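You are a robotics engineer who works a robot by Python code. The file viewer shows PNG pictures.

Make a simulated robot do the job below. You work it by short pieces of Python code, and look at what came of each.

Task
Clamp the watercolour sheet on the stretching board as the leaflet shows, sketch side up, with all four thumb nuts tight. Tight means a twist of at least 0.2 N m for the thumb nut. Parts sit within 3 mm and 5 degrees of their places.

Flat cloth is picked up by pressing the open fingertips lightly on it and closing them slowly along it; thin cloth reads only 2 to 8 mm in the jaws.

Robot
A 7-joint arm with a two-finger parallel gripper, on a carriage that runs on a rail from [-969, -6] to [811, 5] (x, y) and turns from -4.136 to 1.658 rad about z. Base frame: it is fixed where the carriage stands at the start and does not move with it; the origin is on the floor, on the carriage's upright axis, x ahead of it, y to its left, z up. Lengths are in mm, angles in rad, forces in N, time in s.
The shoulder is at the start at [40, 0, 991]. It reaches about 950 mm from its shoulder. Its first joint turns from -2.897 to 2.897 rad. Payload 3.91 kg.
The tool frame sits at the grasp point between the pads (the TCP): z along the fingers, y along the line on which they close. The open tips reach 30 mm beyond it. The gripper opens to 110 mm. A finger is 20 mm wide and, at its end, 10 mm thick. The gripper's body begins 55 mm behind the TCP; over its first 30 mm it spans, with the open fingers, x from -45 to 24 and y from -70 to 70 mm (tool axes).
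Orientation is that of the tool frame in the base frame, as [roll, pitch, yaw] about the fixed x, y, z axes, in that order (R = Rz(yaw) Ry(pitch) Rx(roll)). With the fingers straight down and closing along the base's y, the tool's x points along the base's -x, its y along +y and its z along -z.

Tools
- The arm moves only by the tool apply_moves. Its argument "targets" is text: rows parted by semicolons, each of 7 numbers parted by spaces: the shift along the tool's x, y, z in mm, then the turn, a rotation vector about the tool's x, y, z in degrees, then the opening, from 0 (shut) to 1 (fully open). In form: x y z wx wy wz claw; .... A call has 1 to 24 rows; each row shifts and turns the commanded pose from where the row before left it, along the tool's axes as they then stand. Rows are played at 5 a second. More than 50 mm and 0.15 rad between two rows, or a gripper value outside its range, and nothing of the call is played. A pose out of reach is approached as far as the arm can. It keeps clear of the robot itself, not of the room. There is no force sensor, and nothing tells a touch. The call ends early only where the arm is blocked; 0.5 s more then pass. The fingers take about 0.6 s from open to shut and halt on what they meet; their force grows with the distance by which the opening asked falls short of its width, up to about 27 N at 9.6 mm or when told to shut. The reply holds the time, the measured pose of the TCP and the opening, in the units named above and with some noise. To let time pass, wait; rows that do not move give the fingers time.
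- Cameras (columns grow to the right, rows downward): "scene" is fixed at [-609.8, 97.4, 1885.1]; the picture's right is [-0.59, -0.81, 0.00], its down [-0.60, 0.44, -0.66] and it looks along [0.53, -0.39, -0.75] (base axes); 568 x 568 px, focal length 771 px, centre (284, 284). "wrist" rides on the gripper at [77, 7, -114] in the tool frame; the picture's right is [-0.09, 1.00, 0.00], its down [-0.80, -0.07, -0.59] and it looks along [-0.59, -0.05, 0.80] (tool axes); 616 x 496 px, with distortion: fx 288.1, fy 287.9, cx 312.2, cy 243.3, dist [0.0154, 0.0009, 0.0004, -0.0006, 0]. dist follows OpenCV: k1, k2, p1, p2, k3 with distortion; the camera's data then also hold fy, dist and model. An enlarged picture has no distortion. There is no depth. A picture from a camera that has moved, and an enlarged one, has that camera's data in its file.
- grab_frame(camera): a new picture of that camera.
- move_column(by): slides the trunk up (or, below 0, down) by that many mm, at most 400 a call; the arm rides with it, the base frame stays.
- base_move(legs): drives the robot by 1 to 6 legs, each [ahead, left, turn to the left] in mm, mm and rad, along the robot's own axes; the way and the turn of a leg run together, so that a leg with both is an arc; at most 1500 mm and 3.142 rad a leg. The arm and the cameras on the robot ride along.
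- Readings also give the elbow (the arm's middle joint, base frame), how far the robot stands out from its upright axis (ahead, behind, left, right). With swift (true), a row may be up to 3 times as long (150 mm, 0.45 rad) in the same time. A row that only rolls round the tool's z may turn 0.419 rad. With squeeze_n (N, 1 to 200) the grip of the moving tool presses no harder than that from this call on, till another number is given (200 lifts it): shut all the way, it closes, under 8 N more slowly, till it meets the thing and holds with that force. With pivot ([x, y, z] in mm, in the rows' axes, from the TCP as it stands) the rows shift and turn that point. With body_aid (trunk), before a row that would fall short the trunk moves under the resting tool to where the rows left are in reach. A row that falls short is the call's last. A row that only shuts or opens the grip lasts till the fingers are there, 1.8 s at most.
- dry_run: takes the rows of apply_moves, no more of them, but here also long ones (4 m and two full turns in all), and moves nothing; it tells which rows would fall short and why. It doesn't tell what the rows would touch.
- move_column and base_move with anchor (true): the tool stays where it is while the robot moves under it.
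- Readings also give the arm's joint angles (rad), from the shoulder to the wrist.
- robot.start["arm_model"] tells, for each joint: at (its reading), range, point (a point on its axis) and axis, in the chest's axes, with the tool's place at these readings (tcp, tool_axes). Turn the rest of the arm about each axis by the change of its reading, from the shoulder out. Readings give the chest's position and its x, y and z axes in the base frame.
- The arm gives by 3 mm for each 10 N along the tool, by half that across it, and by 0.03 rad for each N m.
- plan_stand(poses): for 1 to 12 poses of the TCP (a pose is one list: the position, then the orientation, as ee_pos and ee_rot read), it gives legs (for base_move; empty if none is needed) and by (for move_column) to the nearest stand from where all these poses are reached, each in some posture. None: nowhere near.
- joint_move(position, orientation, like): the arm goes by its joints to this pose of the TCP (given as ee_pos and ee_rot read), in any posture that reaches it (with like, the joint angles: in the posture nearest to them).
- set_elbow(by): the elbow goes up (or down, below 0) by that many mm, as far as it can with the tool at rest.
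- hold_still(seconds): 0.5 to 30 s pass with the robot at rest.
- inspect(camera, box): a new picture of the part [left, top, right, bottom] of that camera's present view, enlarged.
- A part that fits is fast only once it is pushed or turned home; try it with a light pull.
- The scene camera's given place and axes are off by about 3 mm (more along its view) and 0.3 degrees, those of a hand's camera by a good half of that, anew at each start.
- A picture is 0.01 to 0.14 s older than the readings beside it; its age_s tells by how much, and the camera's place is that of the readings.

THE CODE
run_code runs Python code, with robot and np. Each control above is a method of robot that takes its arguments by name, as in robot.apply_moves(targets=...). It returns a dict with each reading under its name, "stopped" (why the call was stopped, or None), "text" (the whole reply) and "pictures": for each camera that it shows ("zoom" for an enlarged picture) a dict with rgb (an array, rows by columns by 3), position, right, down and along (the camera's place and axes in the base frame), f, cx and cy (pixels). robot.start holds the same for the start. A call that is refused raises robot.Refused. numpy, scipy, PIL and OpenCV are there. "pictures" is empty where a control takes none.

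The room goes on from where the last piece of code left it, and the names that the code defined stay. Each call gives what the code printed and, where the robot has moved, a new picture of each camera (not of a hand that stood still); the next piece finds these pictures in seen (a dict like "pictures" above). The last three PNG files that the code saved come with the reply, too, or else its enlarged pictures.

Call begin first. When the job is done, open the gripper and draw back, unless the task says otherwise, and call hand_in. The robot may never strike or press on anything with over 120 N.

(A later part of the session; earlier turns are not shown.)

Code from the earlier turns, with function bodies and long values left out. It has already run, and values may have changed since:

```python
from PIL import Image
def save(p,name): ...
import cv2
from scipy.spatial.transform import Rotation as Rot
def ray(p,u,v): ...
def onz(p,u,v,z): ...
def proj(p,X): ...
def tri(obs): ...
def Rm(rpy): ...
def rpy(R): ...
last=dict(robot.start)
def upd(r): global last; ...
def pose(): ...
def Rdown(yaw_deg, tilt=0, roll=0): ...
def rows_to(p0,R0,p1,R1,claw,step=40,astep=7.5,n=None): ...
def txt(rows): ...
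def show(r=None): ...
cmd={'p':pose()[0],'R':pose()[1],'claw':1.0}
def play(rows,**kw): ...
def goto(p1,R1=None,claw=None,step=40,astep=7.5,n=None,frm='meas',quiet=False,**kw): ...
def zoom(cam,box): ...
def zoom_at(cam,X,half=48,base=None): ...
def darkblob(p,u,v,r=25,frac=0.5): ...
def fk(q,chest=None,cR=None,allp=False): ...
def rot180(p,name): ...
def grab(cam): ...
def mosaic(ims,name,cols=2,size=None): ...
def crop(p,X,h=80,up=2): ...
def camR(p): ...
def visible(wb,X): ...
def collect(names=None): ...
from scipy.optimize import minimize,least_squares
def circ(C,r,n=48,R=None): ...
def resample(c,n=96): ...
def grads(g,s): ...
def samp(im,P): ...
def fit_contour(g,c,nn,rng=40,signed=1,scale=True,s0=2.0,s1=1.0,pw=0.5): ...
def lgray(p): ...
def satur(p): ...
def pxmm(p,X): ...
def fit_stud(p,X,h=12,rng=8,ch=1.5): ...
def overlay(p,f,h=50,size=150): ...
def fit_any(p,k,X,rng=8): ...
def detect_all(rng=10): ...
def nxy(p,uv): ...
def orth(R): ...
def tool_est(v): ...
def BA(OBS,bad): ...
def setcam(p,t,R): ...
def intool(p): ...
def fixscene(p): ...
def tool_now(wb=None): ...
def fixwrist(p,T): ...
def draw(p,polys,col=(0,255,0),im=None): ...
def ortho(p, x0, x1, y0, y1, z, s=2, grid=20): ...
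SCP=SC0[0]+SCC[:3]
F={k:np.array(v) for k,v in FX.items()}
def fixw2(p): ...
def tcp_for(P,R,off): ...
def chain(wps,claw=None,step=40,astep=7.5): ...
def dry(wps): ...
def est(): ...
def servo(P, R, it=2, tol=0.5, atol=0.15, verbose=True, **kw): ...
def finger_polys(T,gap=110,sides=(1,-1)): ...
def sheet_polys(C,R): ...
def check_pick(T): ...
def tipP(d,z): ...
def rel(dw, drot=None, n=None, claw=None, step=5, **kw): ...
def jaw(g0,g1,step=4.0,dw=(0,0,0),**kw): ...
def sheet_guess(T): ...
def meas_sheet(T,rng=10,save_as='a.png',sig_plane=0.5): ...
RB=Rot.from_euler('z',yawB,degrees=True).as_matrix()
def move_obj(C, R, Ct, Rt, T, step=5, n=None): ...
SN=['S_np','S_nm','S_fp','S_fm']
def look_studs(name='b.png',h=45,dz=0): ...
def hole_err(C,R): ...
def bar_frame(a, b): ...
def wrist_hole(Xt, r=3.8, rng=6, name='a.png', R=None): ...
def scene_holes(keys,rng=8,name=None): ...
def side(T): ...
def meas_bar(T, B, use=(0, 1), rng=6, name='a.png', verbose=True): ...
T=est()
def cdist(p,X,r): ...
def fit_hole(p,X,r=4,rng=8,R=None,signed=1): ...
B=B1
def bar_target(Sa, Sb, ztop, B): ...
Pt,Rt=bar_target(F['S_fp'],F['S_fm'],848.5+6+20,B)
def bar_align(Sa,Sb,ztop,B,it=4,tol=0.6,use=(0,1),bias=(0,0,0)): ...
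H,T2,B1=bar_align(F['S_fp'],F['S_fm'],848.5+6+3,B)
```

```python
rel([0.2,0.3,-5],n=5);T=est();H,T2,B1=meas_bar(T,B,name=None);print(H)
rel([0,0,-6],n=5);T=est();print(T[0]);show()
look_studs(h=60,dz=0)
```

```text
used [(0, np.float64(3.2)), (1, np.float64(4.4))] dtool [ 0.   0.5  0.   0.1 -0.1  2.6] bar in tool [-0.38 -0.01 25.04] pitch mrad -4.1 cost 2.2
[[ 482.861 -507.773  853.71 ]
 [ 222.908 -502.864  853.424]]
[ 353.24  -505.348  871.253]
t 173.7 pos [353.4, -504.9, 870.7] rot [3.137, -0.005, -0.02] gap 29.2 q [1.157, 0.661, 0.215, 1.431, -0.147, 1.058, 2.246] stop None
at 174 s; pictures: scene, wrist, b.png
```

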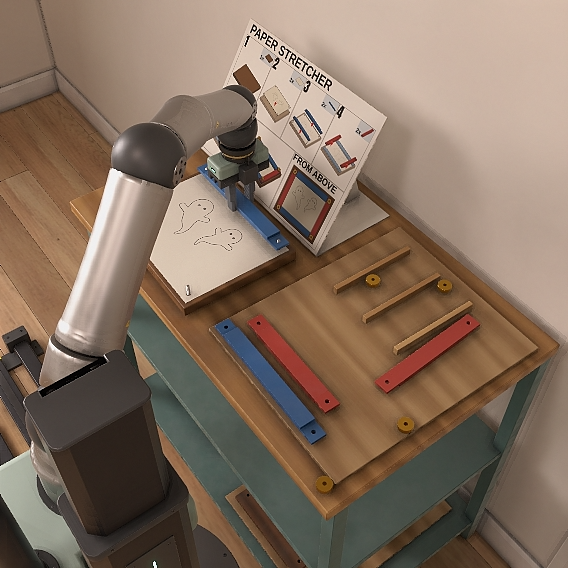

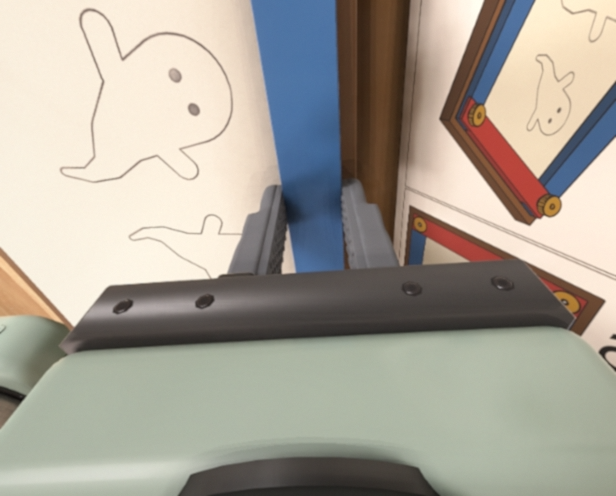

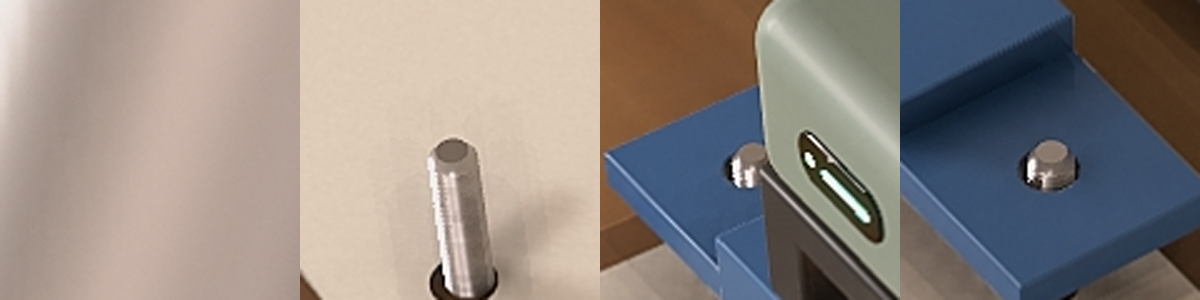

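```python
rel([0.2,-1.5,-14.3],n=10);T=est();print(T[0])
look_studs('a.png',h=70,dz=-12)
jaw(28,40,step=4);rel([0,0,50],step=8);T=est();show()
look_studs('b.png',h=70,dz=-12)
```

```text
[ 352.99  -507.048  857.522]
t 179.8 pos [352.9, -506.5, 907.8] rot [3.139, -0.005, -0.022] gap 39.9 q [1.166, 0.63, 0.227, 1.379, -0.141, 1.145, 2.241] stop None
at 180 s; pictures: scene, wrist, a.png, b.png
```

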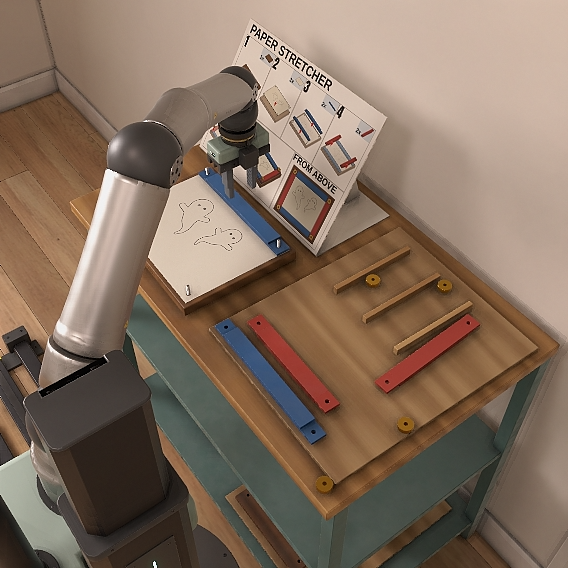

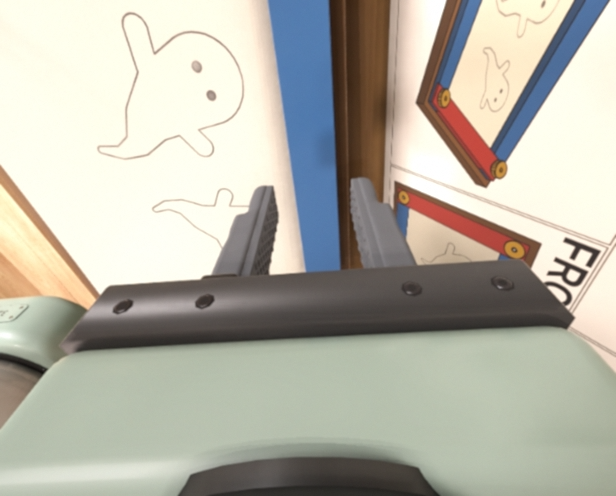

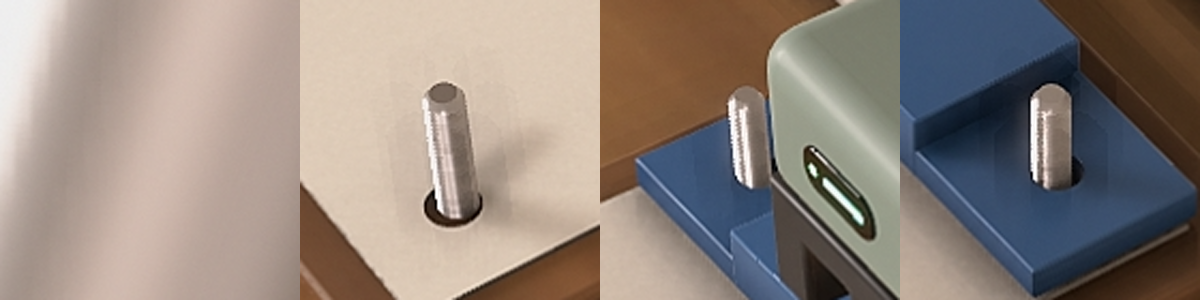

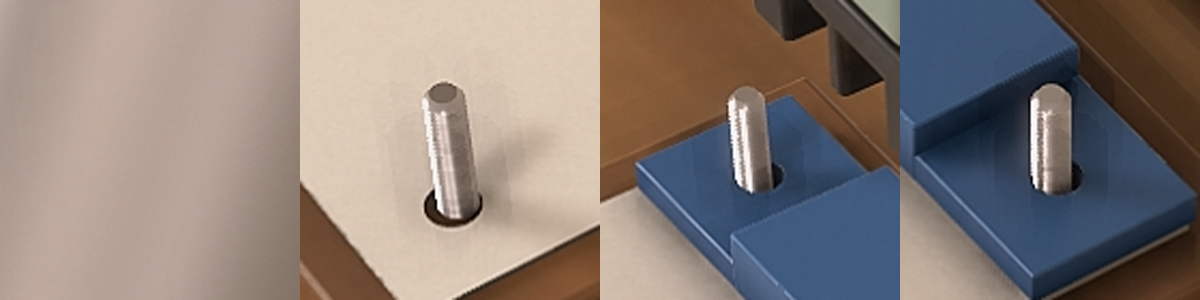

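```python
def pick_bar(a,b,zh,L,ztcp=839.5,open_=40):
    yaw,ux=bar_frame(a,b);Rg=Rdown(yaw);Pg=(a+b)/2;Pg[2]=ztcp
    T=servo(Pg+[0,0,20],Rg,it=2,step=10)
    T=servo(Pg,Rg,it=1,step=5)
    jaw(open_,28,step=4);play([[0,0,0,0,0,0,0]]*3);cmd['claw']=0;show()
    c=T[1].T@((a+b)/2-T[0]);c[1]=0;c[2]=0.5*(c[2]+ztcp-zh)
    B=dict(c=c,pitch=0.,L=L,sig=np.array([0.7,0.15,0.7,10]))
    rel([0,0,6],step=1.5);rel([0,0,24],step=4);T=est();show()
    H,T2,B1=meas_bar(T,B);print(H);cmd.update(p=T2[0],R=T2[1])
    return B1
T=est();cmd.update(p=T[0],R=T[1])
a,b=F['b1p'],F['b1m'];Rg=Rdown(bar_frame(a,b)[0])
via=[([353,-500,940],Rg),([0,-318,930],Rg),([0,-318,880],Rg)]
print(dry(via+[([0,-318,839],Rg)]))
for P,Rr in via: goto(P,Rr,step=30,frm='cmd')
B=pick_bar(a,b,814.1,130)
```

```text
every row is in reach
t 181.0 pos [ 352.3 -500.7  941.4] err [-0.7 -0.7  1.4] aerr [ 0.09  -0.059  0.413] gap 39.9 q [1.157, 0.592, 0.225, 1.353, -0.133, 1.215, 2.231]
t 184.1 pos [   0.4 -318.   931. ] err [0.4 0.  1. ] aerr [ 0.089 -0.116  0.413] gap 39.9 q [1.613, -0.072, -0.084, 2.286, -0.005, 0.929, 1.463]
t 185.0 pos [  -1.1 -318.7  880.5] err [-1.1 -0.7  0.5] aerr [0.207 0.054 0.413] gap 39.9 q [1.604, 0.023, -0.098, 2.36, 0.002, 0.763, 1.452]
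t 188.1 at [   0.383 -318.511  859.885] err [ 0.074 -0.459  0.385] aerr [-0.329  0.025 -0.164] gap 39.9 q [1.595, 0.063, -0.103, 2.388, 0.012, 0.686, 1.457]
t 190.3 at [   1.251 -319.013  839.469] err [ 0.941 -0.961 -0.031] aerr [ 0.168 -0.249 -0.082] gap 39.9 q [1.7, 0.115, 0.003, 2.403, 0.007, 0.627, 1.459]
t 192.1 pos [0.6, -319.6, 839.4] rot [-3.138, -0.005, -0.021] gap 29.3 q [1.698, 0.115, 0.003, 2.403, 0.007, 0.628, 1.461] stop None
t 195.2 pos [-1.1, -320.5, 868.9] rot [-3.138, -0.005, -0.021] gap 29.3 q [1.691, 0.049, -0.007, 2.37, 0.007, 0.726, 1.459] stop None
  used [(0, np.float64(4.3)), (1, np.float64(4.1))] dtool [0.2 0.3 0.1 0.1 0.1 1.1] bar in tool [-0.84 -0.02 25.31] pitch mrad -5.0 cost 0.7
[[ 129.639 -322.277  844.105]
 [-130.31  -317.134  844.294]]
at 195 s; pictures: scene, wrist, a.png
```

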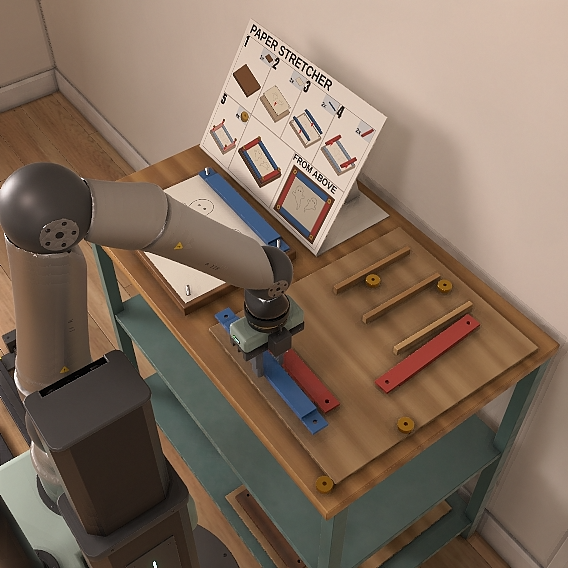

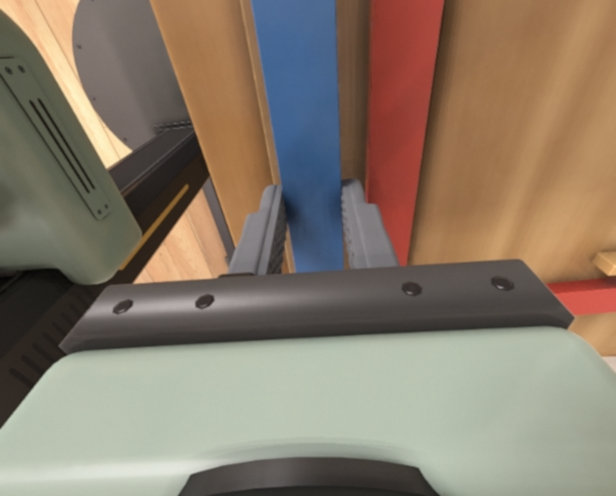

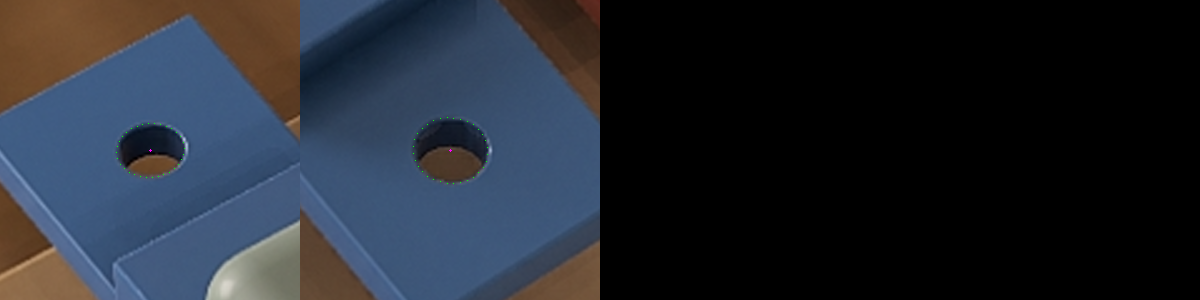

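```python
rel([0,0,52],step=6);T=est();H,T2,B=meas_bar(T,B);cmd.update(p=T2[0],R=T2[1])
Pt,Rt=bar_target(F['S_np'],F['S_nm'],848.5+6+20,B);print(Pt)
goto([Pt[0],Pt[1],925],Rt,step=15,frm='cmd');goto(Pt,Rt,step=6,frm='cmd')
print(last['elbow'])
```

```text
used [(0, np.float64(4.3)), (1, np.float64(3.9))] dtool [-0.3 -0.2 -0.1 -0.   0.2  0.4] bar in tool [-1.09 -0.01 25.43] pitch mrad -5.3 cost 0.4
[ 358.151 -306.474  899.937]
t 203.2 pos [ 360.1 -307.1  926. ] err [ 1.949 -0.626  1.   ] aerr [0.038 0.248 0.307] gap 29.3 q [1.152, 0.253, 0.445, 1.939, -0.126, 0.977, 2.505]
t 204.6 pos [ 358.7 -304.9  899.7] err [ 0.549  1.574 -0.237] aerr [-0.371  0.482  0.421] gap 29.3 q [1.131, 0.283, 0.428, 1.977, -0.154, 0.908, 2.531]
[111.7, -118.6, 1295.9]
at 205 s; pictures: scene, wrist, a.png
```

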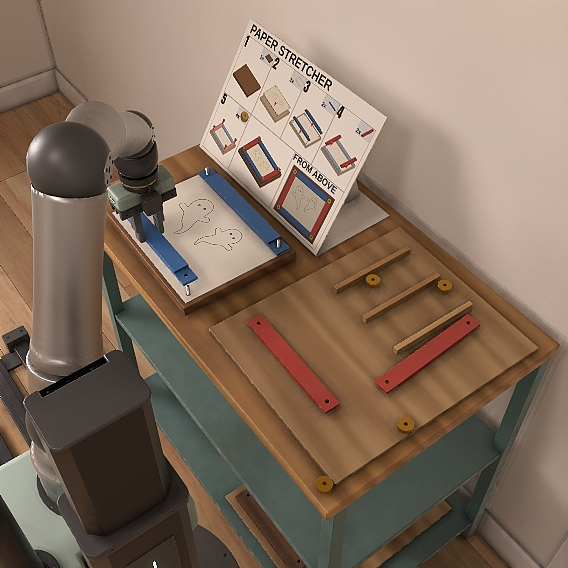

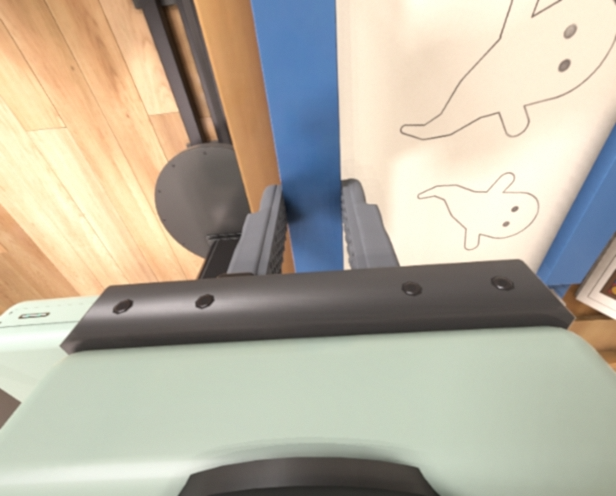

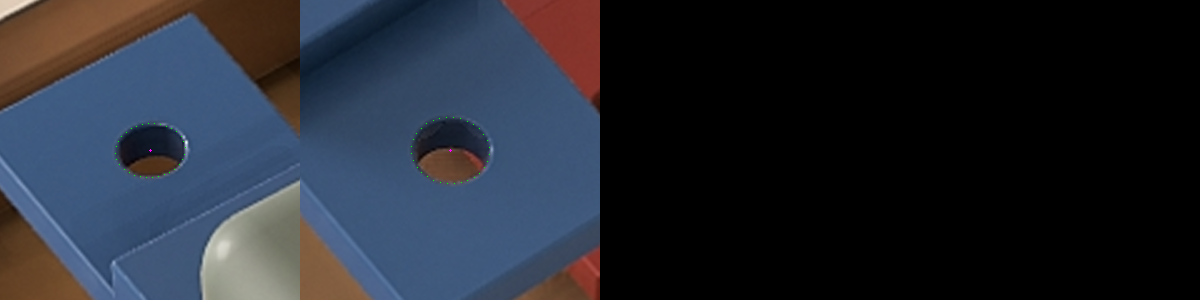

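```python
def edge_pts(z,Xs,ndir,w=2.5,chan=None):
    # for 3D points Xs on an expected edge, find the offset (mm along ndir) of the strongest colour step
    a=cv2.GaussianBlur(np.log(np.asarray(z['rgb']).astype('float32')+15),(0,0),0.8)
    t=np.arange(-w,w+1e-6,0.05);out=[]
    for X in Xs:
        uv=proj(z,X+t[:,None]*ndir)
        if uv.min()<2 or uv[:,0].max()>a.shape[1]-3 or uv[:,1].max()>a.shape[0]-3: out.append((np.nan,0));continue
        v=np.stack([samp(a[...,c],uv) for c in range(3)],1)
        g=np.linalg.norm(np.gradient(v,axis=0),axis=1) if chan is None else np.abs(np.gradient(v@chan))
        g=np.convolve(g,np.ones(5)/5,'same');i=np.argmax(g);lo,hi=max(0,i-8),i+9
        ww=np.clip(g[lo:hi]-0.5*g[i],0,None);out.append(((t[lo:hi]*ww).sum()/ww.sum(),g[i]))
    return np.array(out)
def edge_yaw(T,B,xr,ztop,sides=(1,-1),chan=np.array([1,0,-1.])):
    Rb=T[1]@Rot.from_euler('y',B['pitch']).as_matrix();C=T[0]+T[1]@B['c']
    sb=fixscene(grab('scene'));z=fixscene(zoom_at('scene',C+Rb@[np.mean(xr),0,0],47,sb));out=[]
    xs=np.linspace(*xr,60);im=np.asarray(z['rgb']).copy()
    for s in sides:
        # silhouette edge: top edge on the side away from the camera, bottom edge on the side toward it
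        n=Rb@[0,s,0];toward=n@(SCP-C)>0
        Xs=np.array([C+Rb@[x,15*s,ztop+(12 if toward else 0)] for x in xs])
        e=edge_pts(z,Xs,Rb@[0,1,0],3,chan);k=np.isfinite(e[:,0])
        r=least_squares(lambda p:p[0]+p[1]*xs[k]-e[k,0],[0,0],loss='cauchy',f_scale=0.1)
        inl=np.mean(np.abs(r.fun)<0.2);out.append((r.x[1],r.x[0]+r.x[1]*np.mean(xs),inl))
        for X,d in zip(Xs[k],e[k,0]): cv2.circle(im,tuple(np.round(proj(z,X+d*(Rb@[0,1,0]))).astype(int)),1,(0,255,0),-1)
    Image.fromarray(im).save('c.png')
    return np.array(out)
T=est();H,T2,B1=meas_bar(T,B,use=(1,))
print(H-[F['S_np'],F['S_nm']]);print(edge_yaw(T2,B1,(-112,-30),-6))
```

```text
used [(1, np.float64(4.2))] dtool [-0.1  0.2 -0.2  0.  -0.1 -0.1] bar in tool [-1.15 -0.02 25.56] pitch mrad -5.2 cost 0.2
[[ 0.668  2.131 25.386]
 [ 0.586  0.71  27.47 ]]
[[-0.001 -0.107  1.   ]
 [-0.     0.55   1.   ]]
at 205 s; pictures: scene, wrist, a.png, c.png
```

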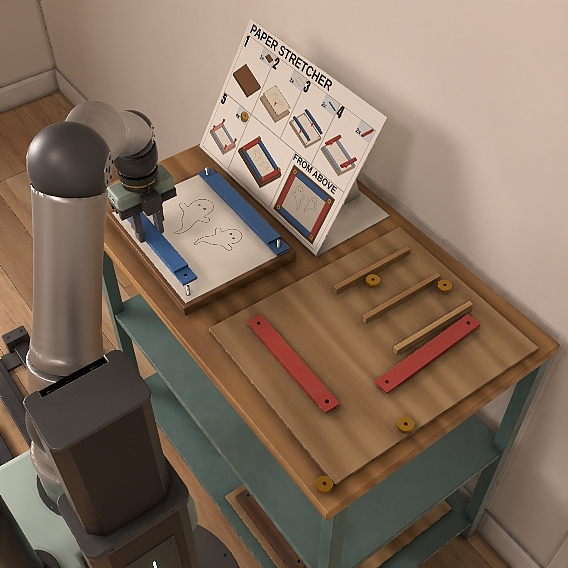

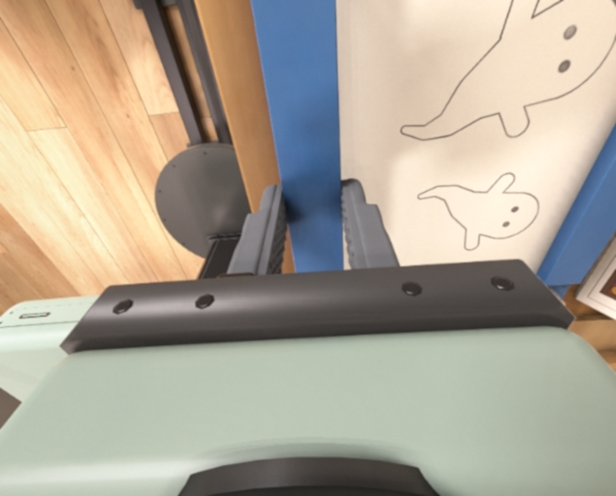

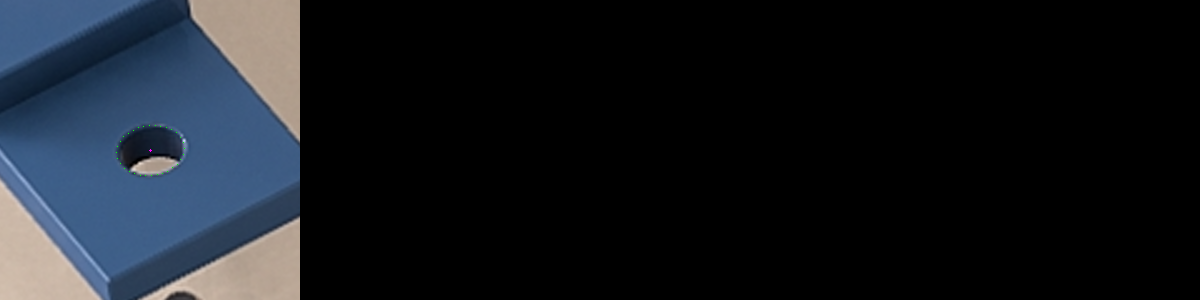

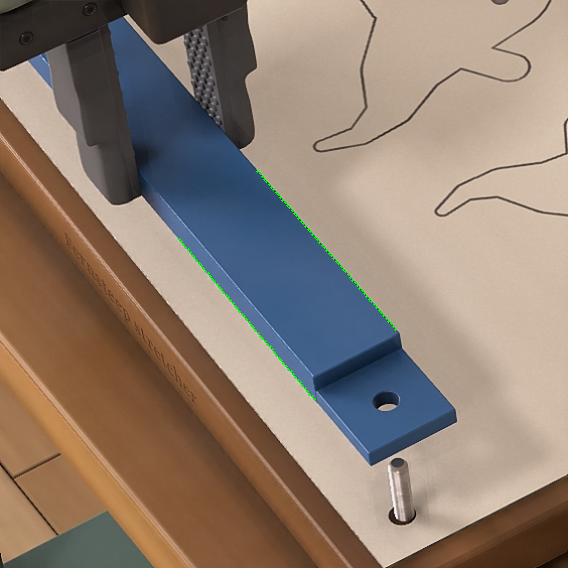

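```python
H,T2,B1=bar_align(F['S_np'],F['S_nm'],848.5+6+3,B,use=(1,),tol=0.8)
print(edge_yaw(T2,B1,(-112,-30),-6)*[1000,1,1])
```

```text
used [(1, np.float64(4.2))] dtool [-0.1  0.1 -0.2  0.  -0.1 -0.1] bar in tool [-1.14 -0.02 25.55] pitch mrad -5.2 cost 0.1
 err [[0.59, 2.16, 16.29], [0.51, 0.74, 18.24]]
  used [(1, np.float64(4.0))] dtool [ 0.1  0.2 -0.   0.  -0.  -0.2] bar in tool [-1.05 -0.02 25.43] pitch mrad -5.3 cost 0.1
 err [[0.49, 1.16, -1.41], [0.41, -0.23, 0.67]]
  used [(1, np.float64(4.0))] dtool [ 0.   0.3 -0.1  0.  -0.1 -0.2] bar in tool [-1.09 -0.02 25.51] pitch mrad -5.2 cost 0.1
 err [[0.5, -1.56, 0.08], [0.46, -0.4, -1.31]]
  used [(1, np.float64(4.0))] dtool [ 0.3  0.2  0.2  0.   0.1 -0.2] bar in tool [-0.94 -0.02 25.32] pitch mrad -5.5 cost 0.3
 err [[-0.55, -0.88, -0.1], [-0.59, 0.33, -1.23]]
  used [(1, np.float64(4.0))] dtool [ 0.1 -0.3  0.2 -0.   0.1  0.2] bar in tool [-1.05  0.01 25.31] pitch mrad -5.5 cost 0.2
 err [[-1.55, 1.18, 0.99], [-1.63, -0.2, -0.27]]
[[-0.759 -0.094  1.   ]
 [-0.246  0.514  1.   ]]
at 210 s; pictures: scene, wrist, a.png, c.png
```

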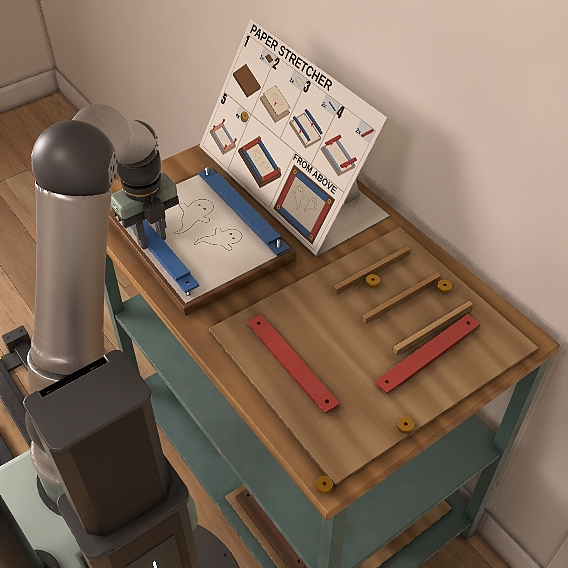

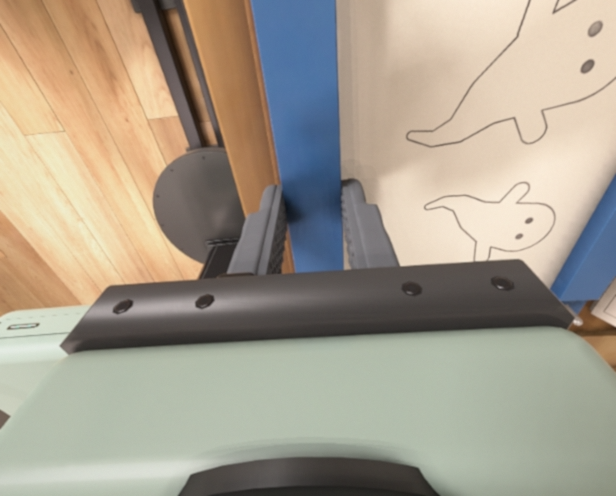

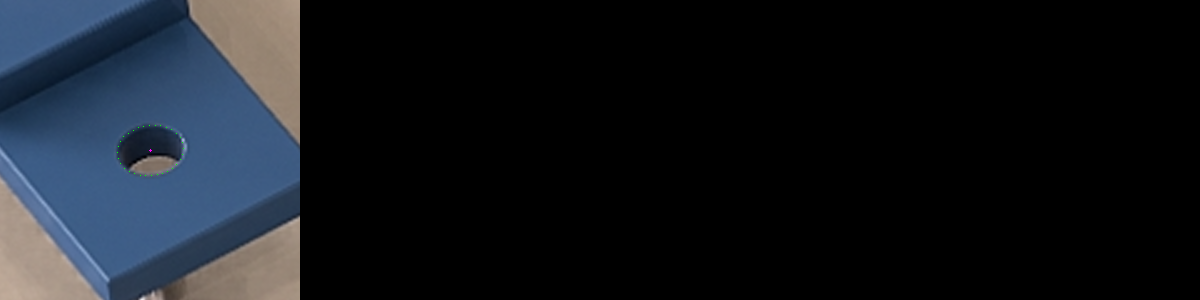

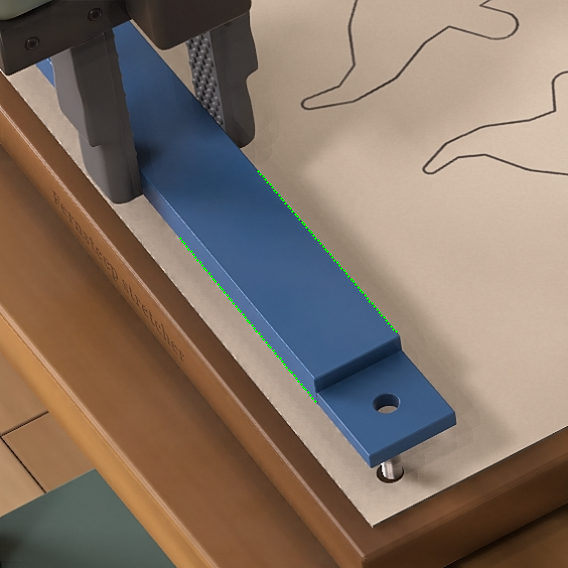

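```python
def bar_shift(Sa,Sb,ztop,B,use,it=4,tol=0.5,gain=0.6,bias=(0,0,0)):
    tg=np.array([[Sa[0],Sa[1],ztop],[Sb[0],Sb[1],ztop]])+np.array(bias)
    for i in range(it+1):
        T=est();H,T2,B1=meas_bar(T,B,use,verbose=False);e=H-tg;m=e.mean(0)
        print(' err',e.round(2).tolist(),last['joint angles'])
        if np.abs(m[:2]).max()<tol or i==it: break
        rel([-gain*m[0],-gain*m[1],-0.3*m[2]],n=2)
    return H,T2,B1
H,T2,B1=bar_shift(F['S_np'],F['S_nm'],848.5+6+3,B,(1,))
```

```text
err [[-1.52, 1.19, 0.97], [-1.6, -0.2, -0.3]] [1.129, 0.304, 0.415, 2.005, -0.155, 0.853, 2.525]
 err [[-0.05, 1.56, 0.57], [-0.14, -0.03, -0.62]] [1.126, 0.305, 0.415, 2.004, -0.157, 0.853, 2.527]
 err [[0.83, -0.35, 0.55], [0.74, -1.73, -0.83]] [1.126, 0.309, 0.414, 1.998, -0.157, 0.855, 2.525]
 err [[0.7, 0.36, 0.8], [0.61, -1.11, -0.72]] [1.126, 0.307, 0.414, 2.0, -0.155, 0.855, 2.525]
 err [[0.09, 1.56, 0.78], [0.0, -0.18, -0.51]] [1.124, 0.304, 0.414, 2.004, -0.154, 0.855, 2.525]
at 216 s; pictures: scene, wrist, a.png
```

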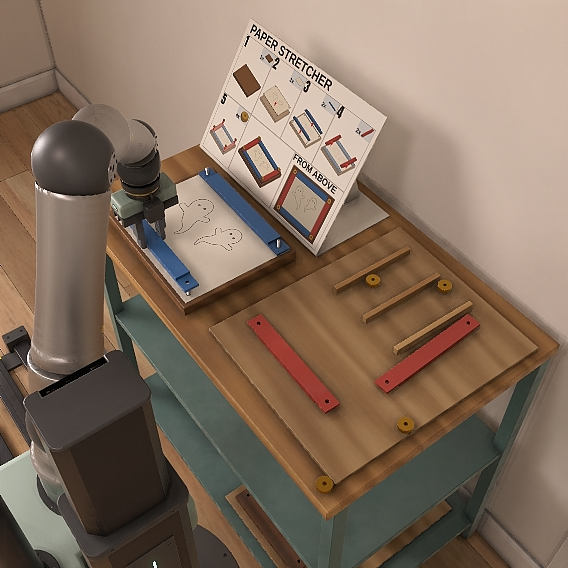

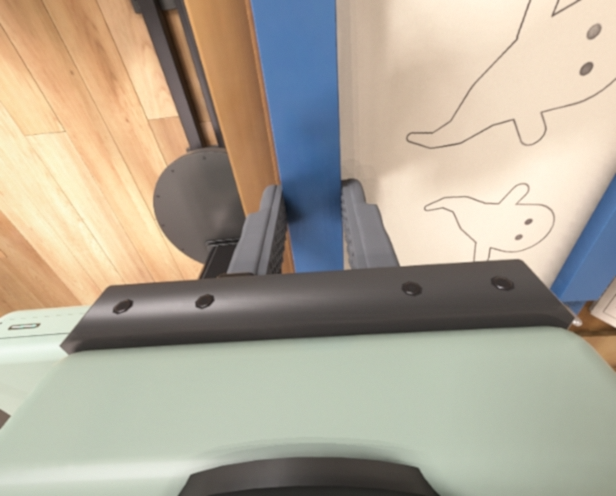

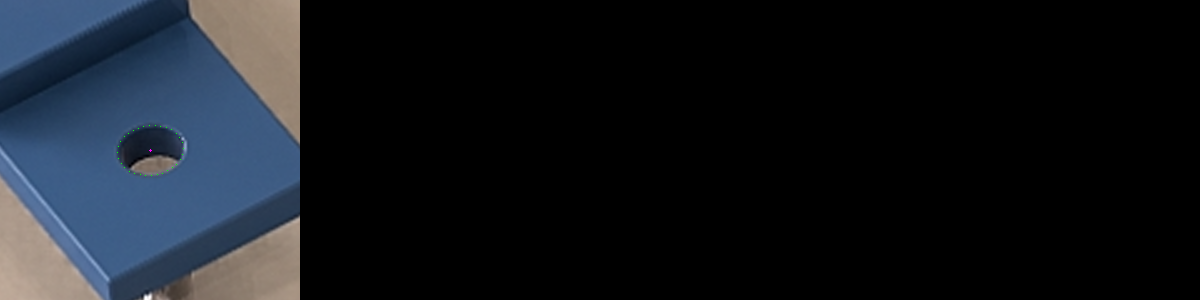

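```python
def bar_fine(Sa,Sb,ztop,B,use,tol=0.4,ytol=0.09,ptol=0.3,it=14,bias=(0,0,0)):
    tg=np.array([[Sa[0],Sa[1],ztop],[Sb[0],Sb[1],ztop]])+np.array(bias);yaw0,ux=bar_frame(Sa,Sb);uy=np.cross([0,0,1],ux)
    for i in range(it+1):
        T=est();H,T2,B1=meas_bar(T,B,use,verbose=False);e=H-tg;m=e.mean(0)
        ye=np.degrees((e[0]-e[1])@uy/(2*B['L']));pe=-np.degrees((e[0,2]-e[1,2])/(2*B['L']));re=np.degrees(np.arcsin(T2[1][2,1]))*np.sign(T2[1][:,1]@uy)
        print(' err',m.round(2),'yaw %.2f pitch %.2f roll %.2f'%(ye,pe,re))
        rot_ok=abs(ye)<ytol and abs(pe)<ptol and abs(re)<0.5
        if (rot_ok and np.abs(m[:2]).max()<tol) or i==it: break
        g=0.35
        d=-np.where(np.abs(m)>1.5,m*0.8,m*g)
        if np.linalg.norm(d)<0.25: d*=0.25/np.linalg.norm(d)
        dr=None
        if not rot_ok:
            v=np.array([re,pe,ye]);v=-np.where(np.abs(v)>0.6,0.8*v,g*v)
            dr=v[0]*ux+v[1]*uy+v[2]*np.array([0,0,1.])
        rel(d,dr,n=2)
    return H,T2,B1
H,T2,B1=bar_fine(F['S_np'],F['S_nm'],848.5+6+3.5,B,(1,))
```

```text
err [ 0.09  0.72 -0.34] yaw 0.38 pitch -0.28 roll -0.14
 err [ 0.67 -0.04 -0.29] yaw 0.29 pitch -0.29 roll -0.15
 err [ 0.75  0.01 -0.62] yaw -0.18 pitch 0.16 roll 0.11
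 err [-0.04 -0.64  0.39] yaw -0.19 pitch 0.14 roll 0.15
 err [ 0.38  0.4  -0.3 ] yaw -0.20 pitch 0.14 roll 0.12
 err [-0.49  0.82 -0.02] yaw 0.17 pitch -0.12 roll -0.06
 err [ 0.21  0.28 -0.09] yaw 0.16 pitch -0.11 roll -0.09
 err [ 0.23  0.31 -0.1 ] yaw 0.16 pitch -0.12 roll -0.09
 err [-0.34 -0.71 -0.31] yaw 0.11 pitch -0.15 roll -0.11
 err [-0.37 -0.69 -0.24] yaw 0.11 pitch -0.16 roll -0.13
 err [-0.35 -0.47  0.12] yaw -0.19 pitch 0.12 roll 0.09
 err [-0.34 -0.48  0.11] yaw -0.19 pitch 0.12 roll 0.09
 err [-0.35 -0.48  0.13] yaw -0.19 pitch 0.12 roll 0.09
 err [-0.34 -0.48  0.1 ] yaw -0.19 pitch 0.12 roll 0.09
 err [-0.77 -0.4   1.41] yaw -0.22 pitch 0.12 roll 0.13
at 232 s; pictures: scene, wrist, a.png
```

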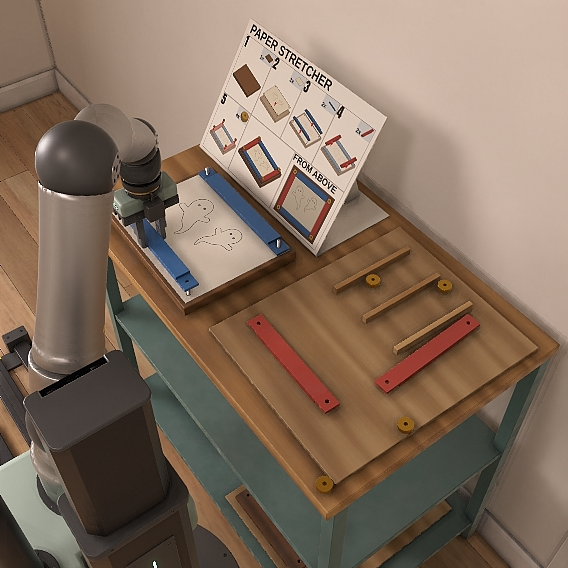

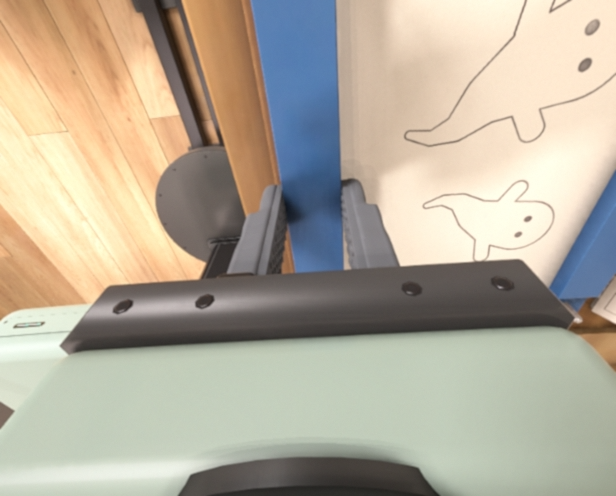

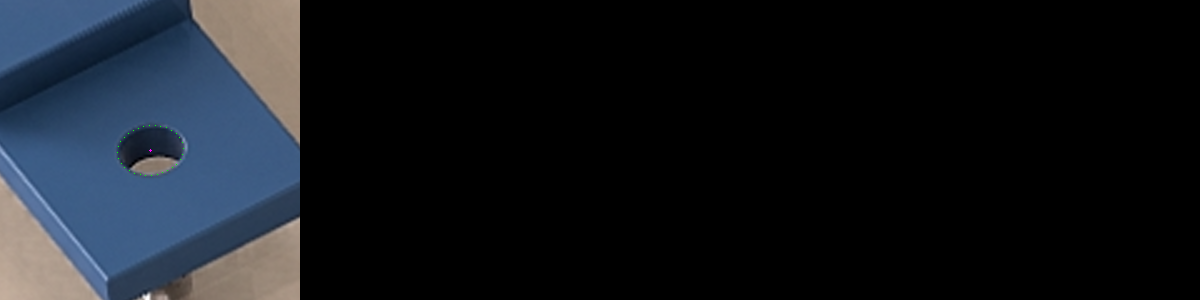

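```python
H,T2,B1=bar_shift(F['S_np'],F['S_nm'],848.5+6+3.5,B,(1,),tol=0.5,gain=0.7)
def trunk(by):
    r=upd(robot.move_column(by=by));cmd['p']=cmd['p']+[0,0,by]
    if r['stopped']: print('STOPPED',r['stopped'])
    return r
trunk(-3);T=est();H,T2,B1=meas_bar(T,B,(1,));print(H-[F['S_np'],F['S_nm']])
trunk(-4);T=est();H,T2,B1=meas_bar(T,B,(1,));print(H-[F['S_np'],F['S_nm']])
trunk(-5);T=est();print(T[0]);print(edge_yaw(T,B,(-112,-30),-6)*[1000,1,1])
look_studs(h=60)
```

```text
err [[-0.74, -0.88, 1.06], [-0.79, 0.14, 1.62]] [1.152, 0.312, 0.445, 1.993, -0.169, 0.871, 2.546]
 err [[2.01, 0.09, -0.81], [1.95, 0.94, -0.47]] [1.147, 0.316, 0.445, 1.993, -0.171, 0.867, 2.553]
 err [[0.53, -0.3, -0.11], [0.49, 0.68, 0.26]] [1.148, 0.314, 0.445, 1.995, -0.169, 0.867, 2.55]
 err [[-0.37, 0.58, -0.26], [-0.42, 1.36, 0.22]] [1.15, 0.312, 0.445, 1.998, -0.169, 0.866, 2.548]
 err [[0.93, -0.43, -0.12], [0.88, 0.5, 0.33]] [1.148, 0.314, 0.443, 1.993, -0.169, 0.869, 2.548]
  used [(1, np.float64(4.0))] dtool [ 0.  -0.2  0.1 -0.   0.1  0.2] bar in tool [-1.08  0.   25.36] pitch mrad -5.4 cost 0.1
[[ 0.54  -0.074  6.667]
 [ 0.487  0.69   7.724]]
  used [(1, np.float64(4.2))] dtool [ 0.1 -0.2  0.2 -0.   0.1  0.2] bar in tool [-1.04  0.   25.31] pitch mrad -5.5 cost 0.2
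[[ 0.512 -0.24   2.611]
 [ 0.462  0.642  3.418]]
[ 358.348 -305.405  872.386]
[[0.05  0.606 1.   ]
 [0.55  1.146 1.   ]]
at 241 s; pictures: scene, wrist, a.png, c.png, b.png
```

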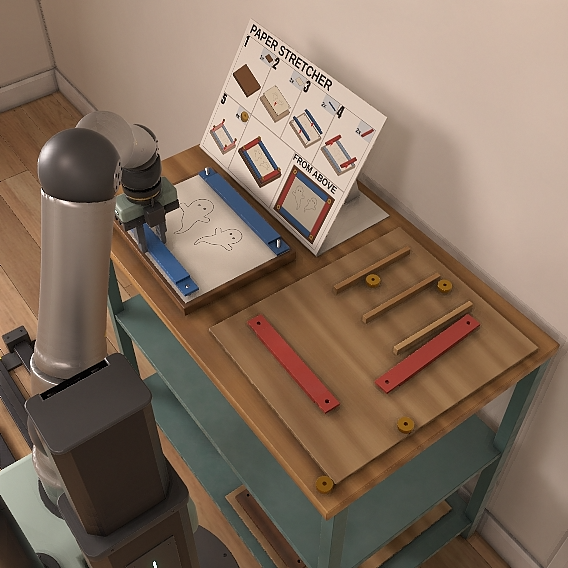

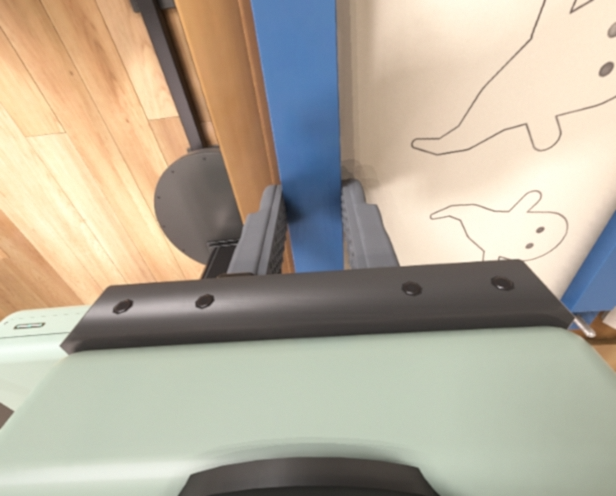

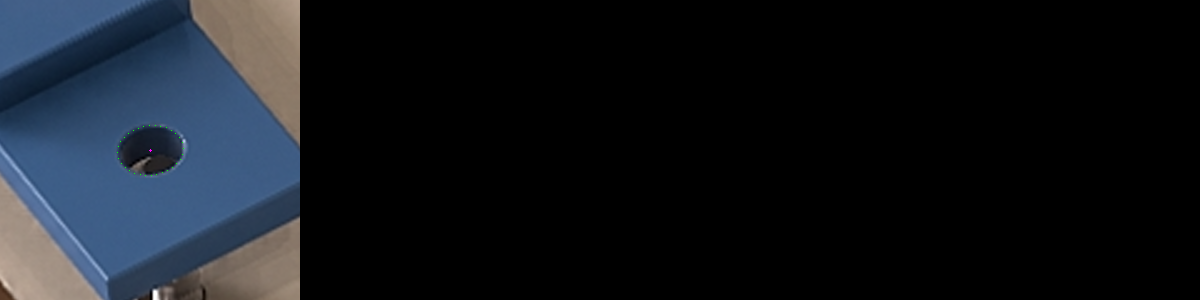

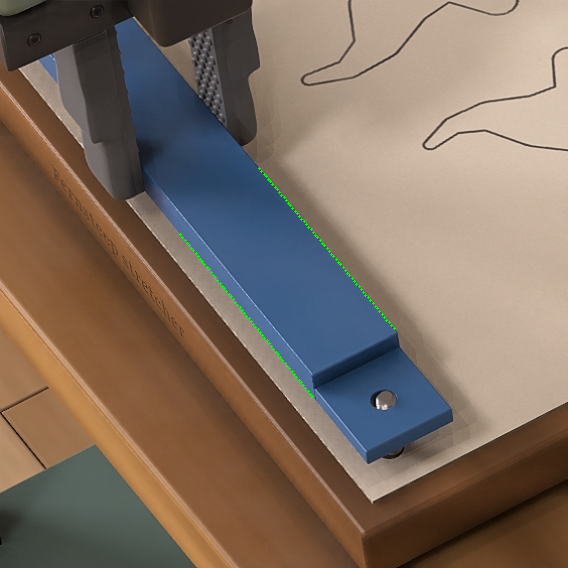

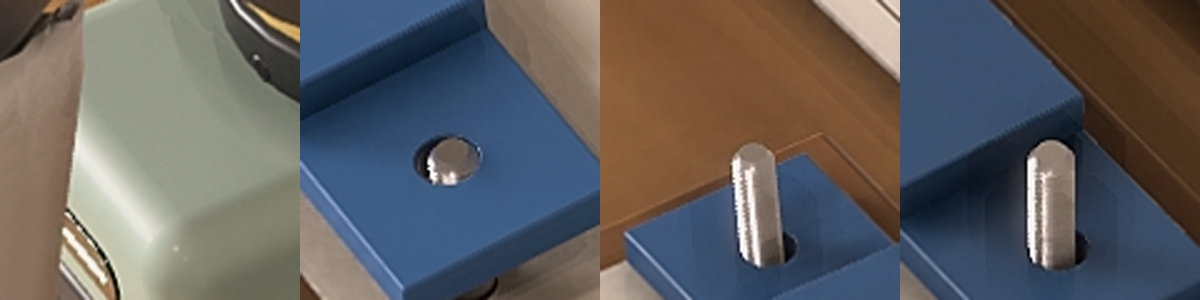

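```python
rel([-0.5,0.9,-6],n=5);trunk(-9);T=est();print(T[0])
look_studs('a.png',h=70,dz=-12)
jaw(28,40,step=4);rel([0,0,60],step=8);T=est();cmd.update(p=T[0],R=T[1])
a,b=F['r1p'],F['r1m'];Rg=Rdown(bar_frame(a,b)[0])
goto([0,-368,930],Rg,step=30,frm='cmd')
look_studs('b.png',h=70,dz=-12)
```

```text
[ 357.591 -305.22   856.789]
t 249.7 pos [   1.3 -366.9  931.3] err [1.3 1.1 1.3] aerr [ 0.03  -0.23   0.108] gap 39.8 q [1.613, 0.021, -0.066, 2.122, 0.007, 1.0, 1.478]
at 250 s; pictures: scene, wrist, a.png, b.png
```

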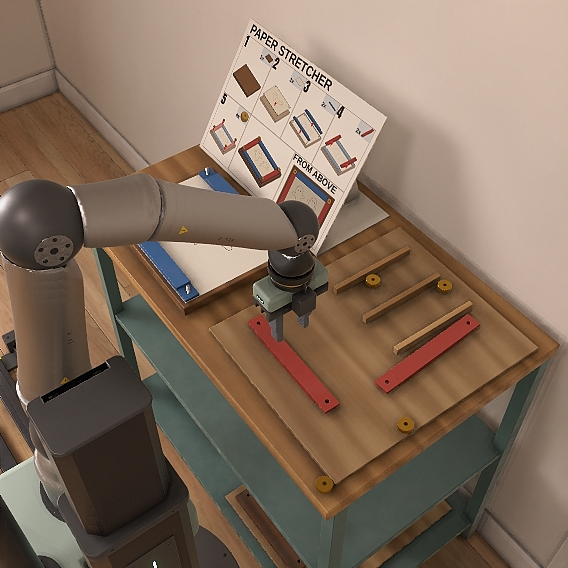

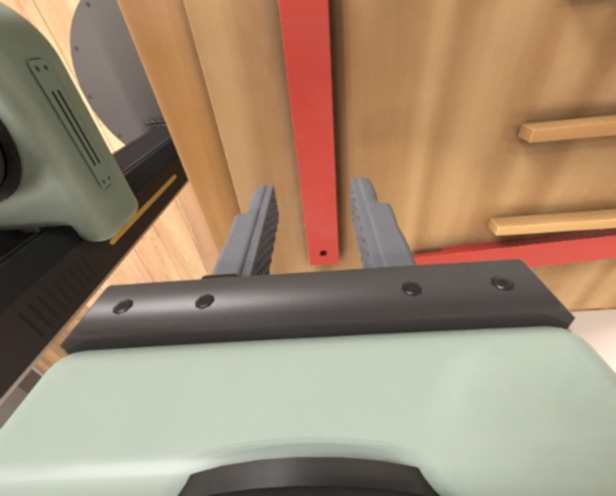

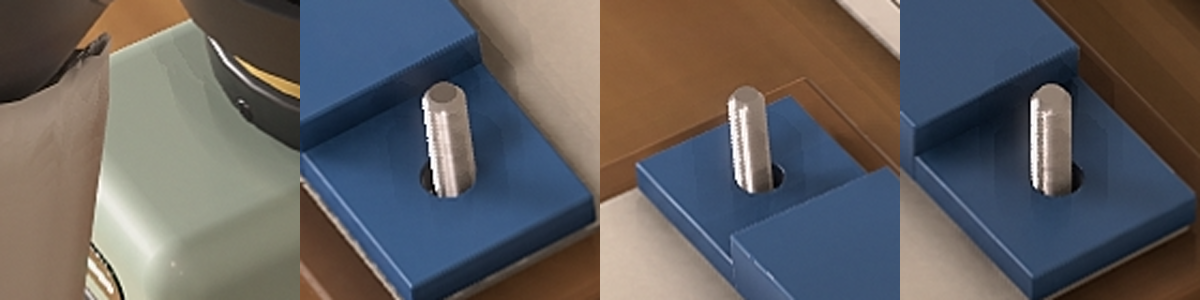

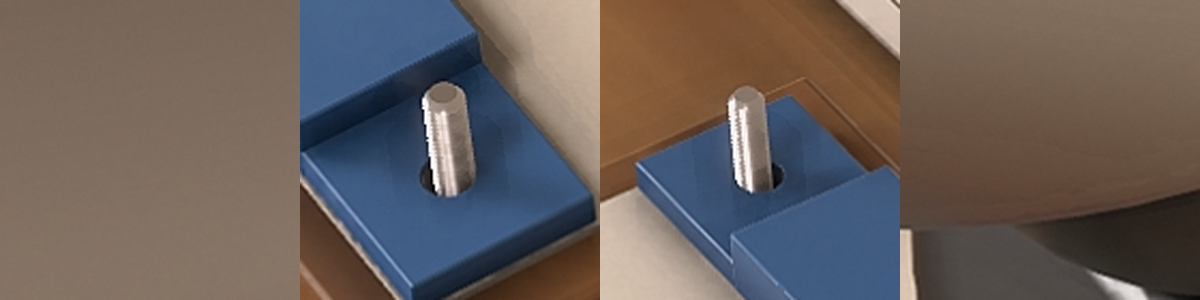

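```python
a,b=F['r2'],F['r2f'];yaw,ux=bar_frame(a,b);Rg=Rdown(yaw);print(yaw)
Pg=(a+b)/2
goto([Pg[0],Pg[1],900],Rg,step=30,frm='cmd',claw=36/110)
T=est()
w=fixwrist(zoom('wrist',[180,0,440,270]),T)
Image.fromarray(ortho(w,-160,-70,-620,-480,822,6,5)).save('a.png')
sb=fixscene(grab('scene'));ims=[];ims2=[]
for k in SN:
    z=fixscene(zoom_at('scene',F[k],47,sb));x,y=np.round(F[k][:2])
    zz=837.3
    im=ortho(z,x-25,x+25,y-25,y+25,zz,8,0)
    # nominal outline of the blue bar's step corner
    sx=-1 if k[3]=='p' else 1
    for P in ([[sx*15.5,-15],[sx*15.5,15]],[[sx*15.5,15],[sx*25,15]],[[sx*15.5,-15],[sx*25,-15]]):
        P=np.array([F[k]+RB@[p[0],p[1],0] for p in P]);q=np.stack([(x+25-P[:,0])*8,(P[:,1]-y+25)*8],1)
        cv2.polylines(im,[np.round(q*16).astype('int32')],False,(0,255,0),1,cv2.LINE_AA,4)
    ims.append(im)
mosaic([ims[2],ims[3],ims[0],ims[1]],'b.png',2)
```

```text
92.75324477194677
t 252.8 pos [-122.6 -571.4  899. ] err [ 2.804 -0.898 -1.   ] aerr [ 0.116 -0.028  0.295] gap 36.1 q [1.981, 0.616, 0.208, 1.365, -0.129, 1.176, -0.243]
at 253 s; pictures: scene, wrist, a.png, b.png
```

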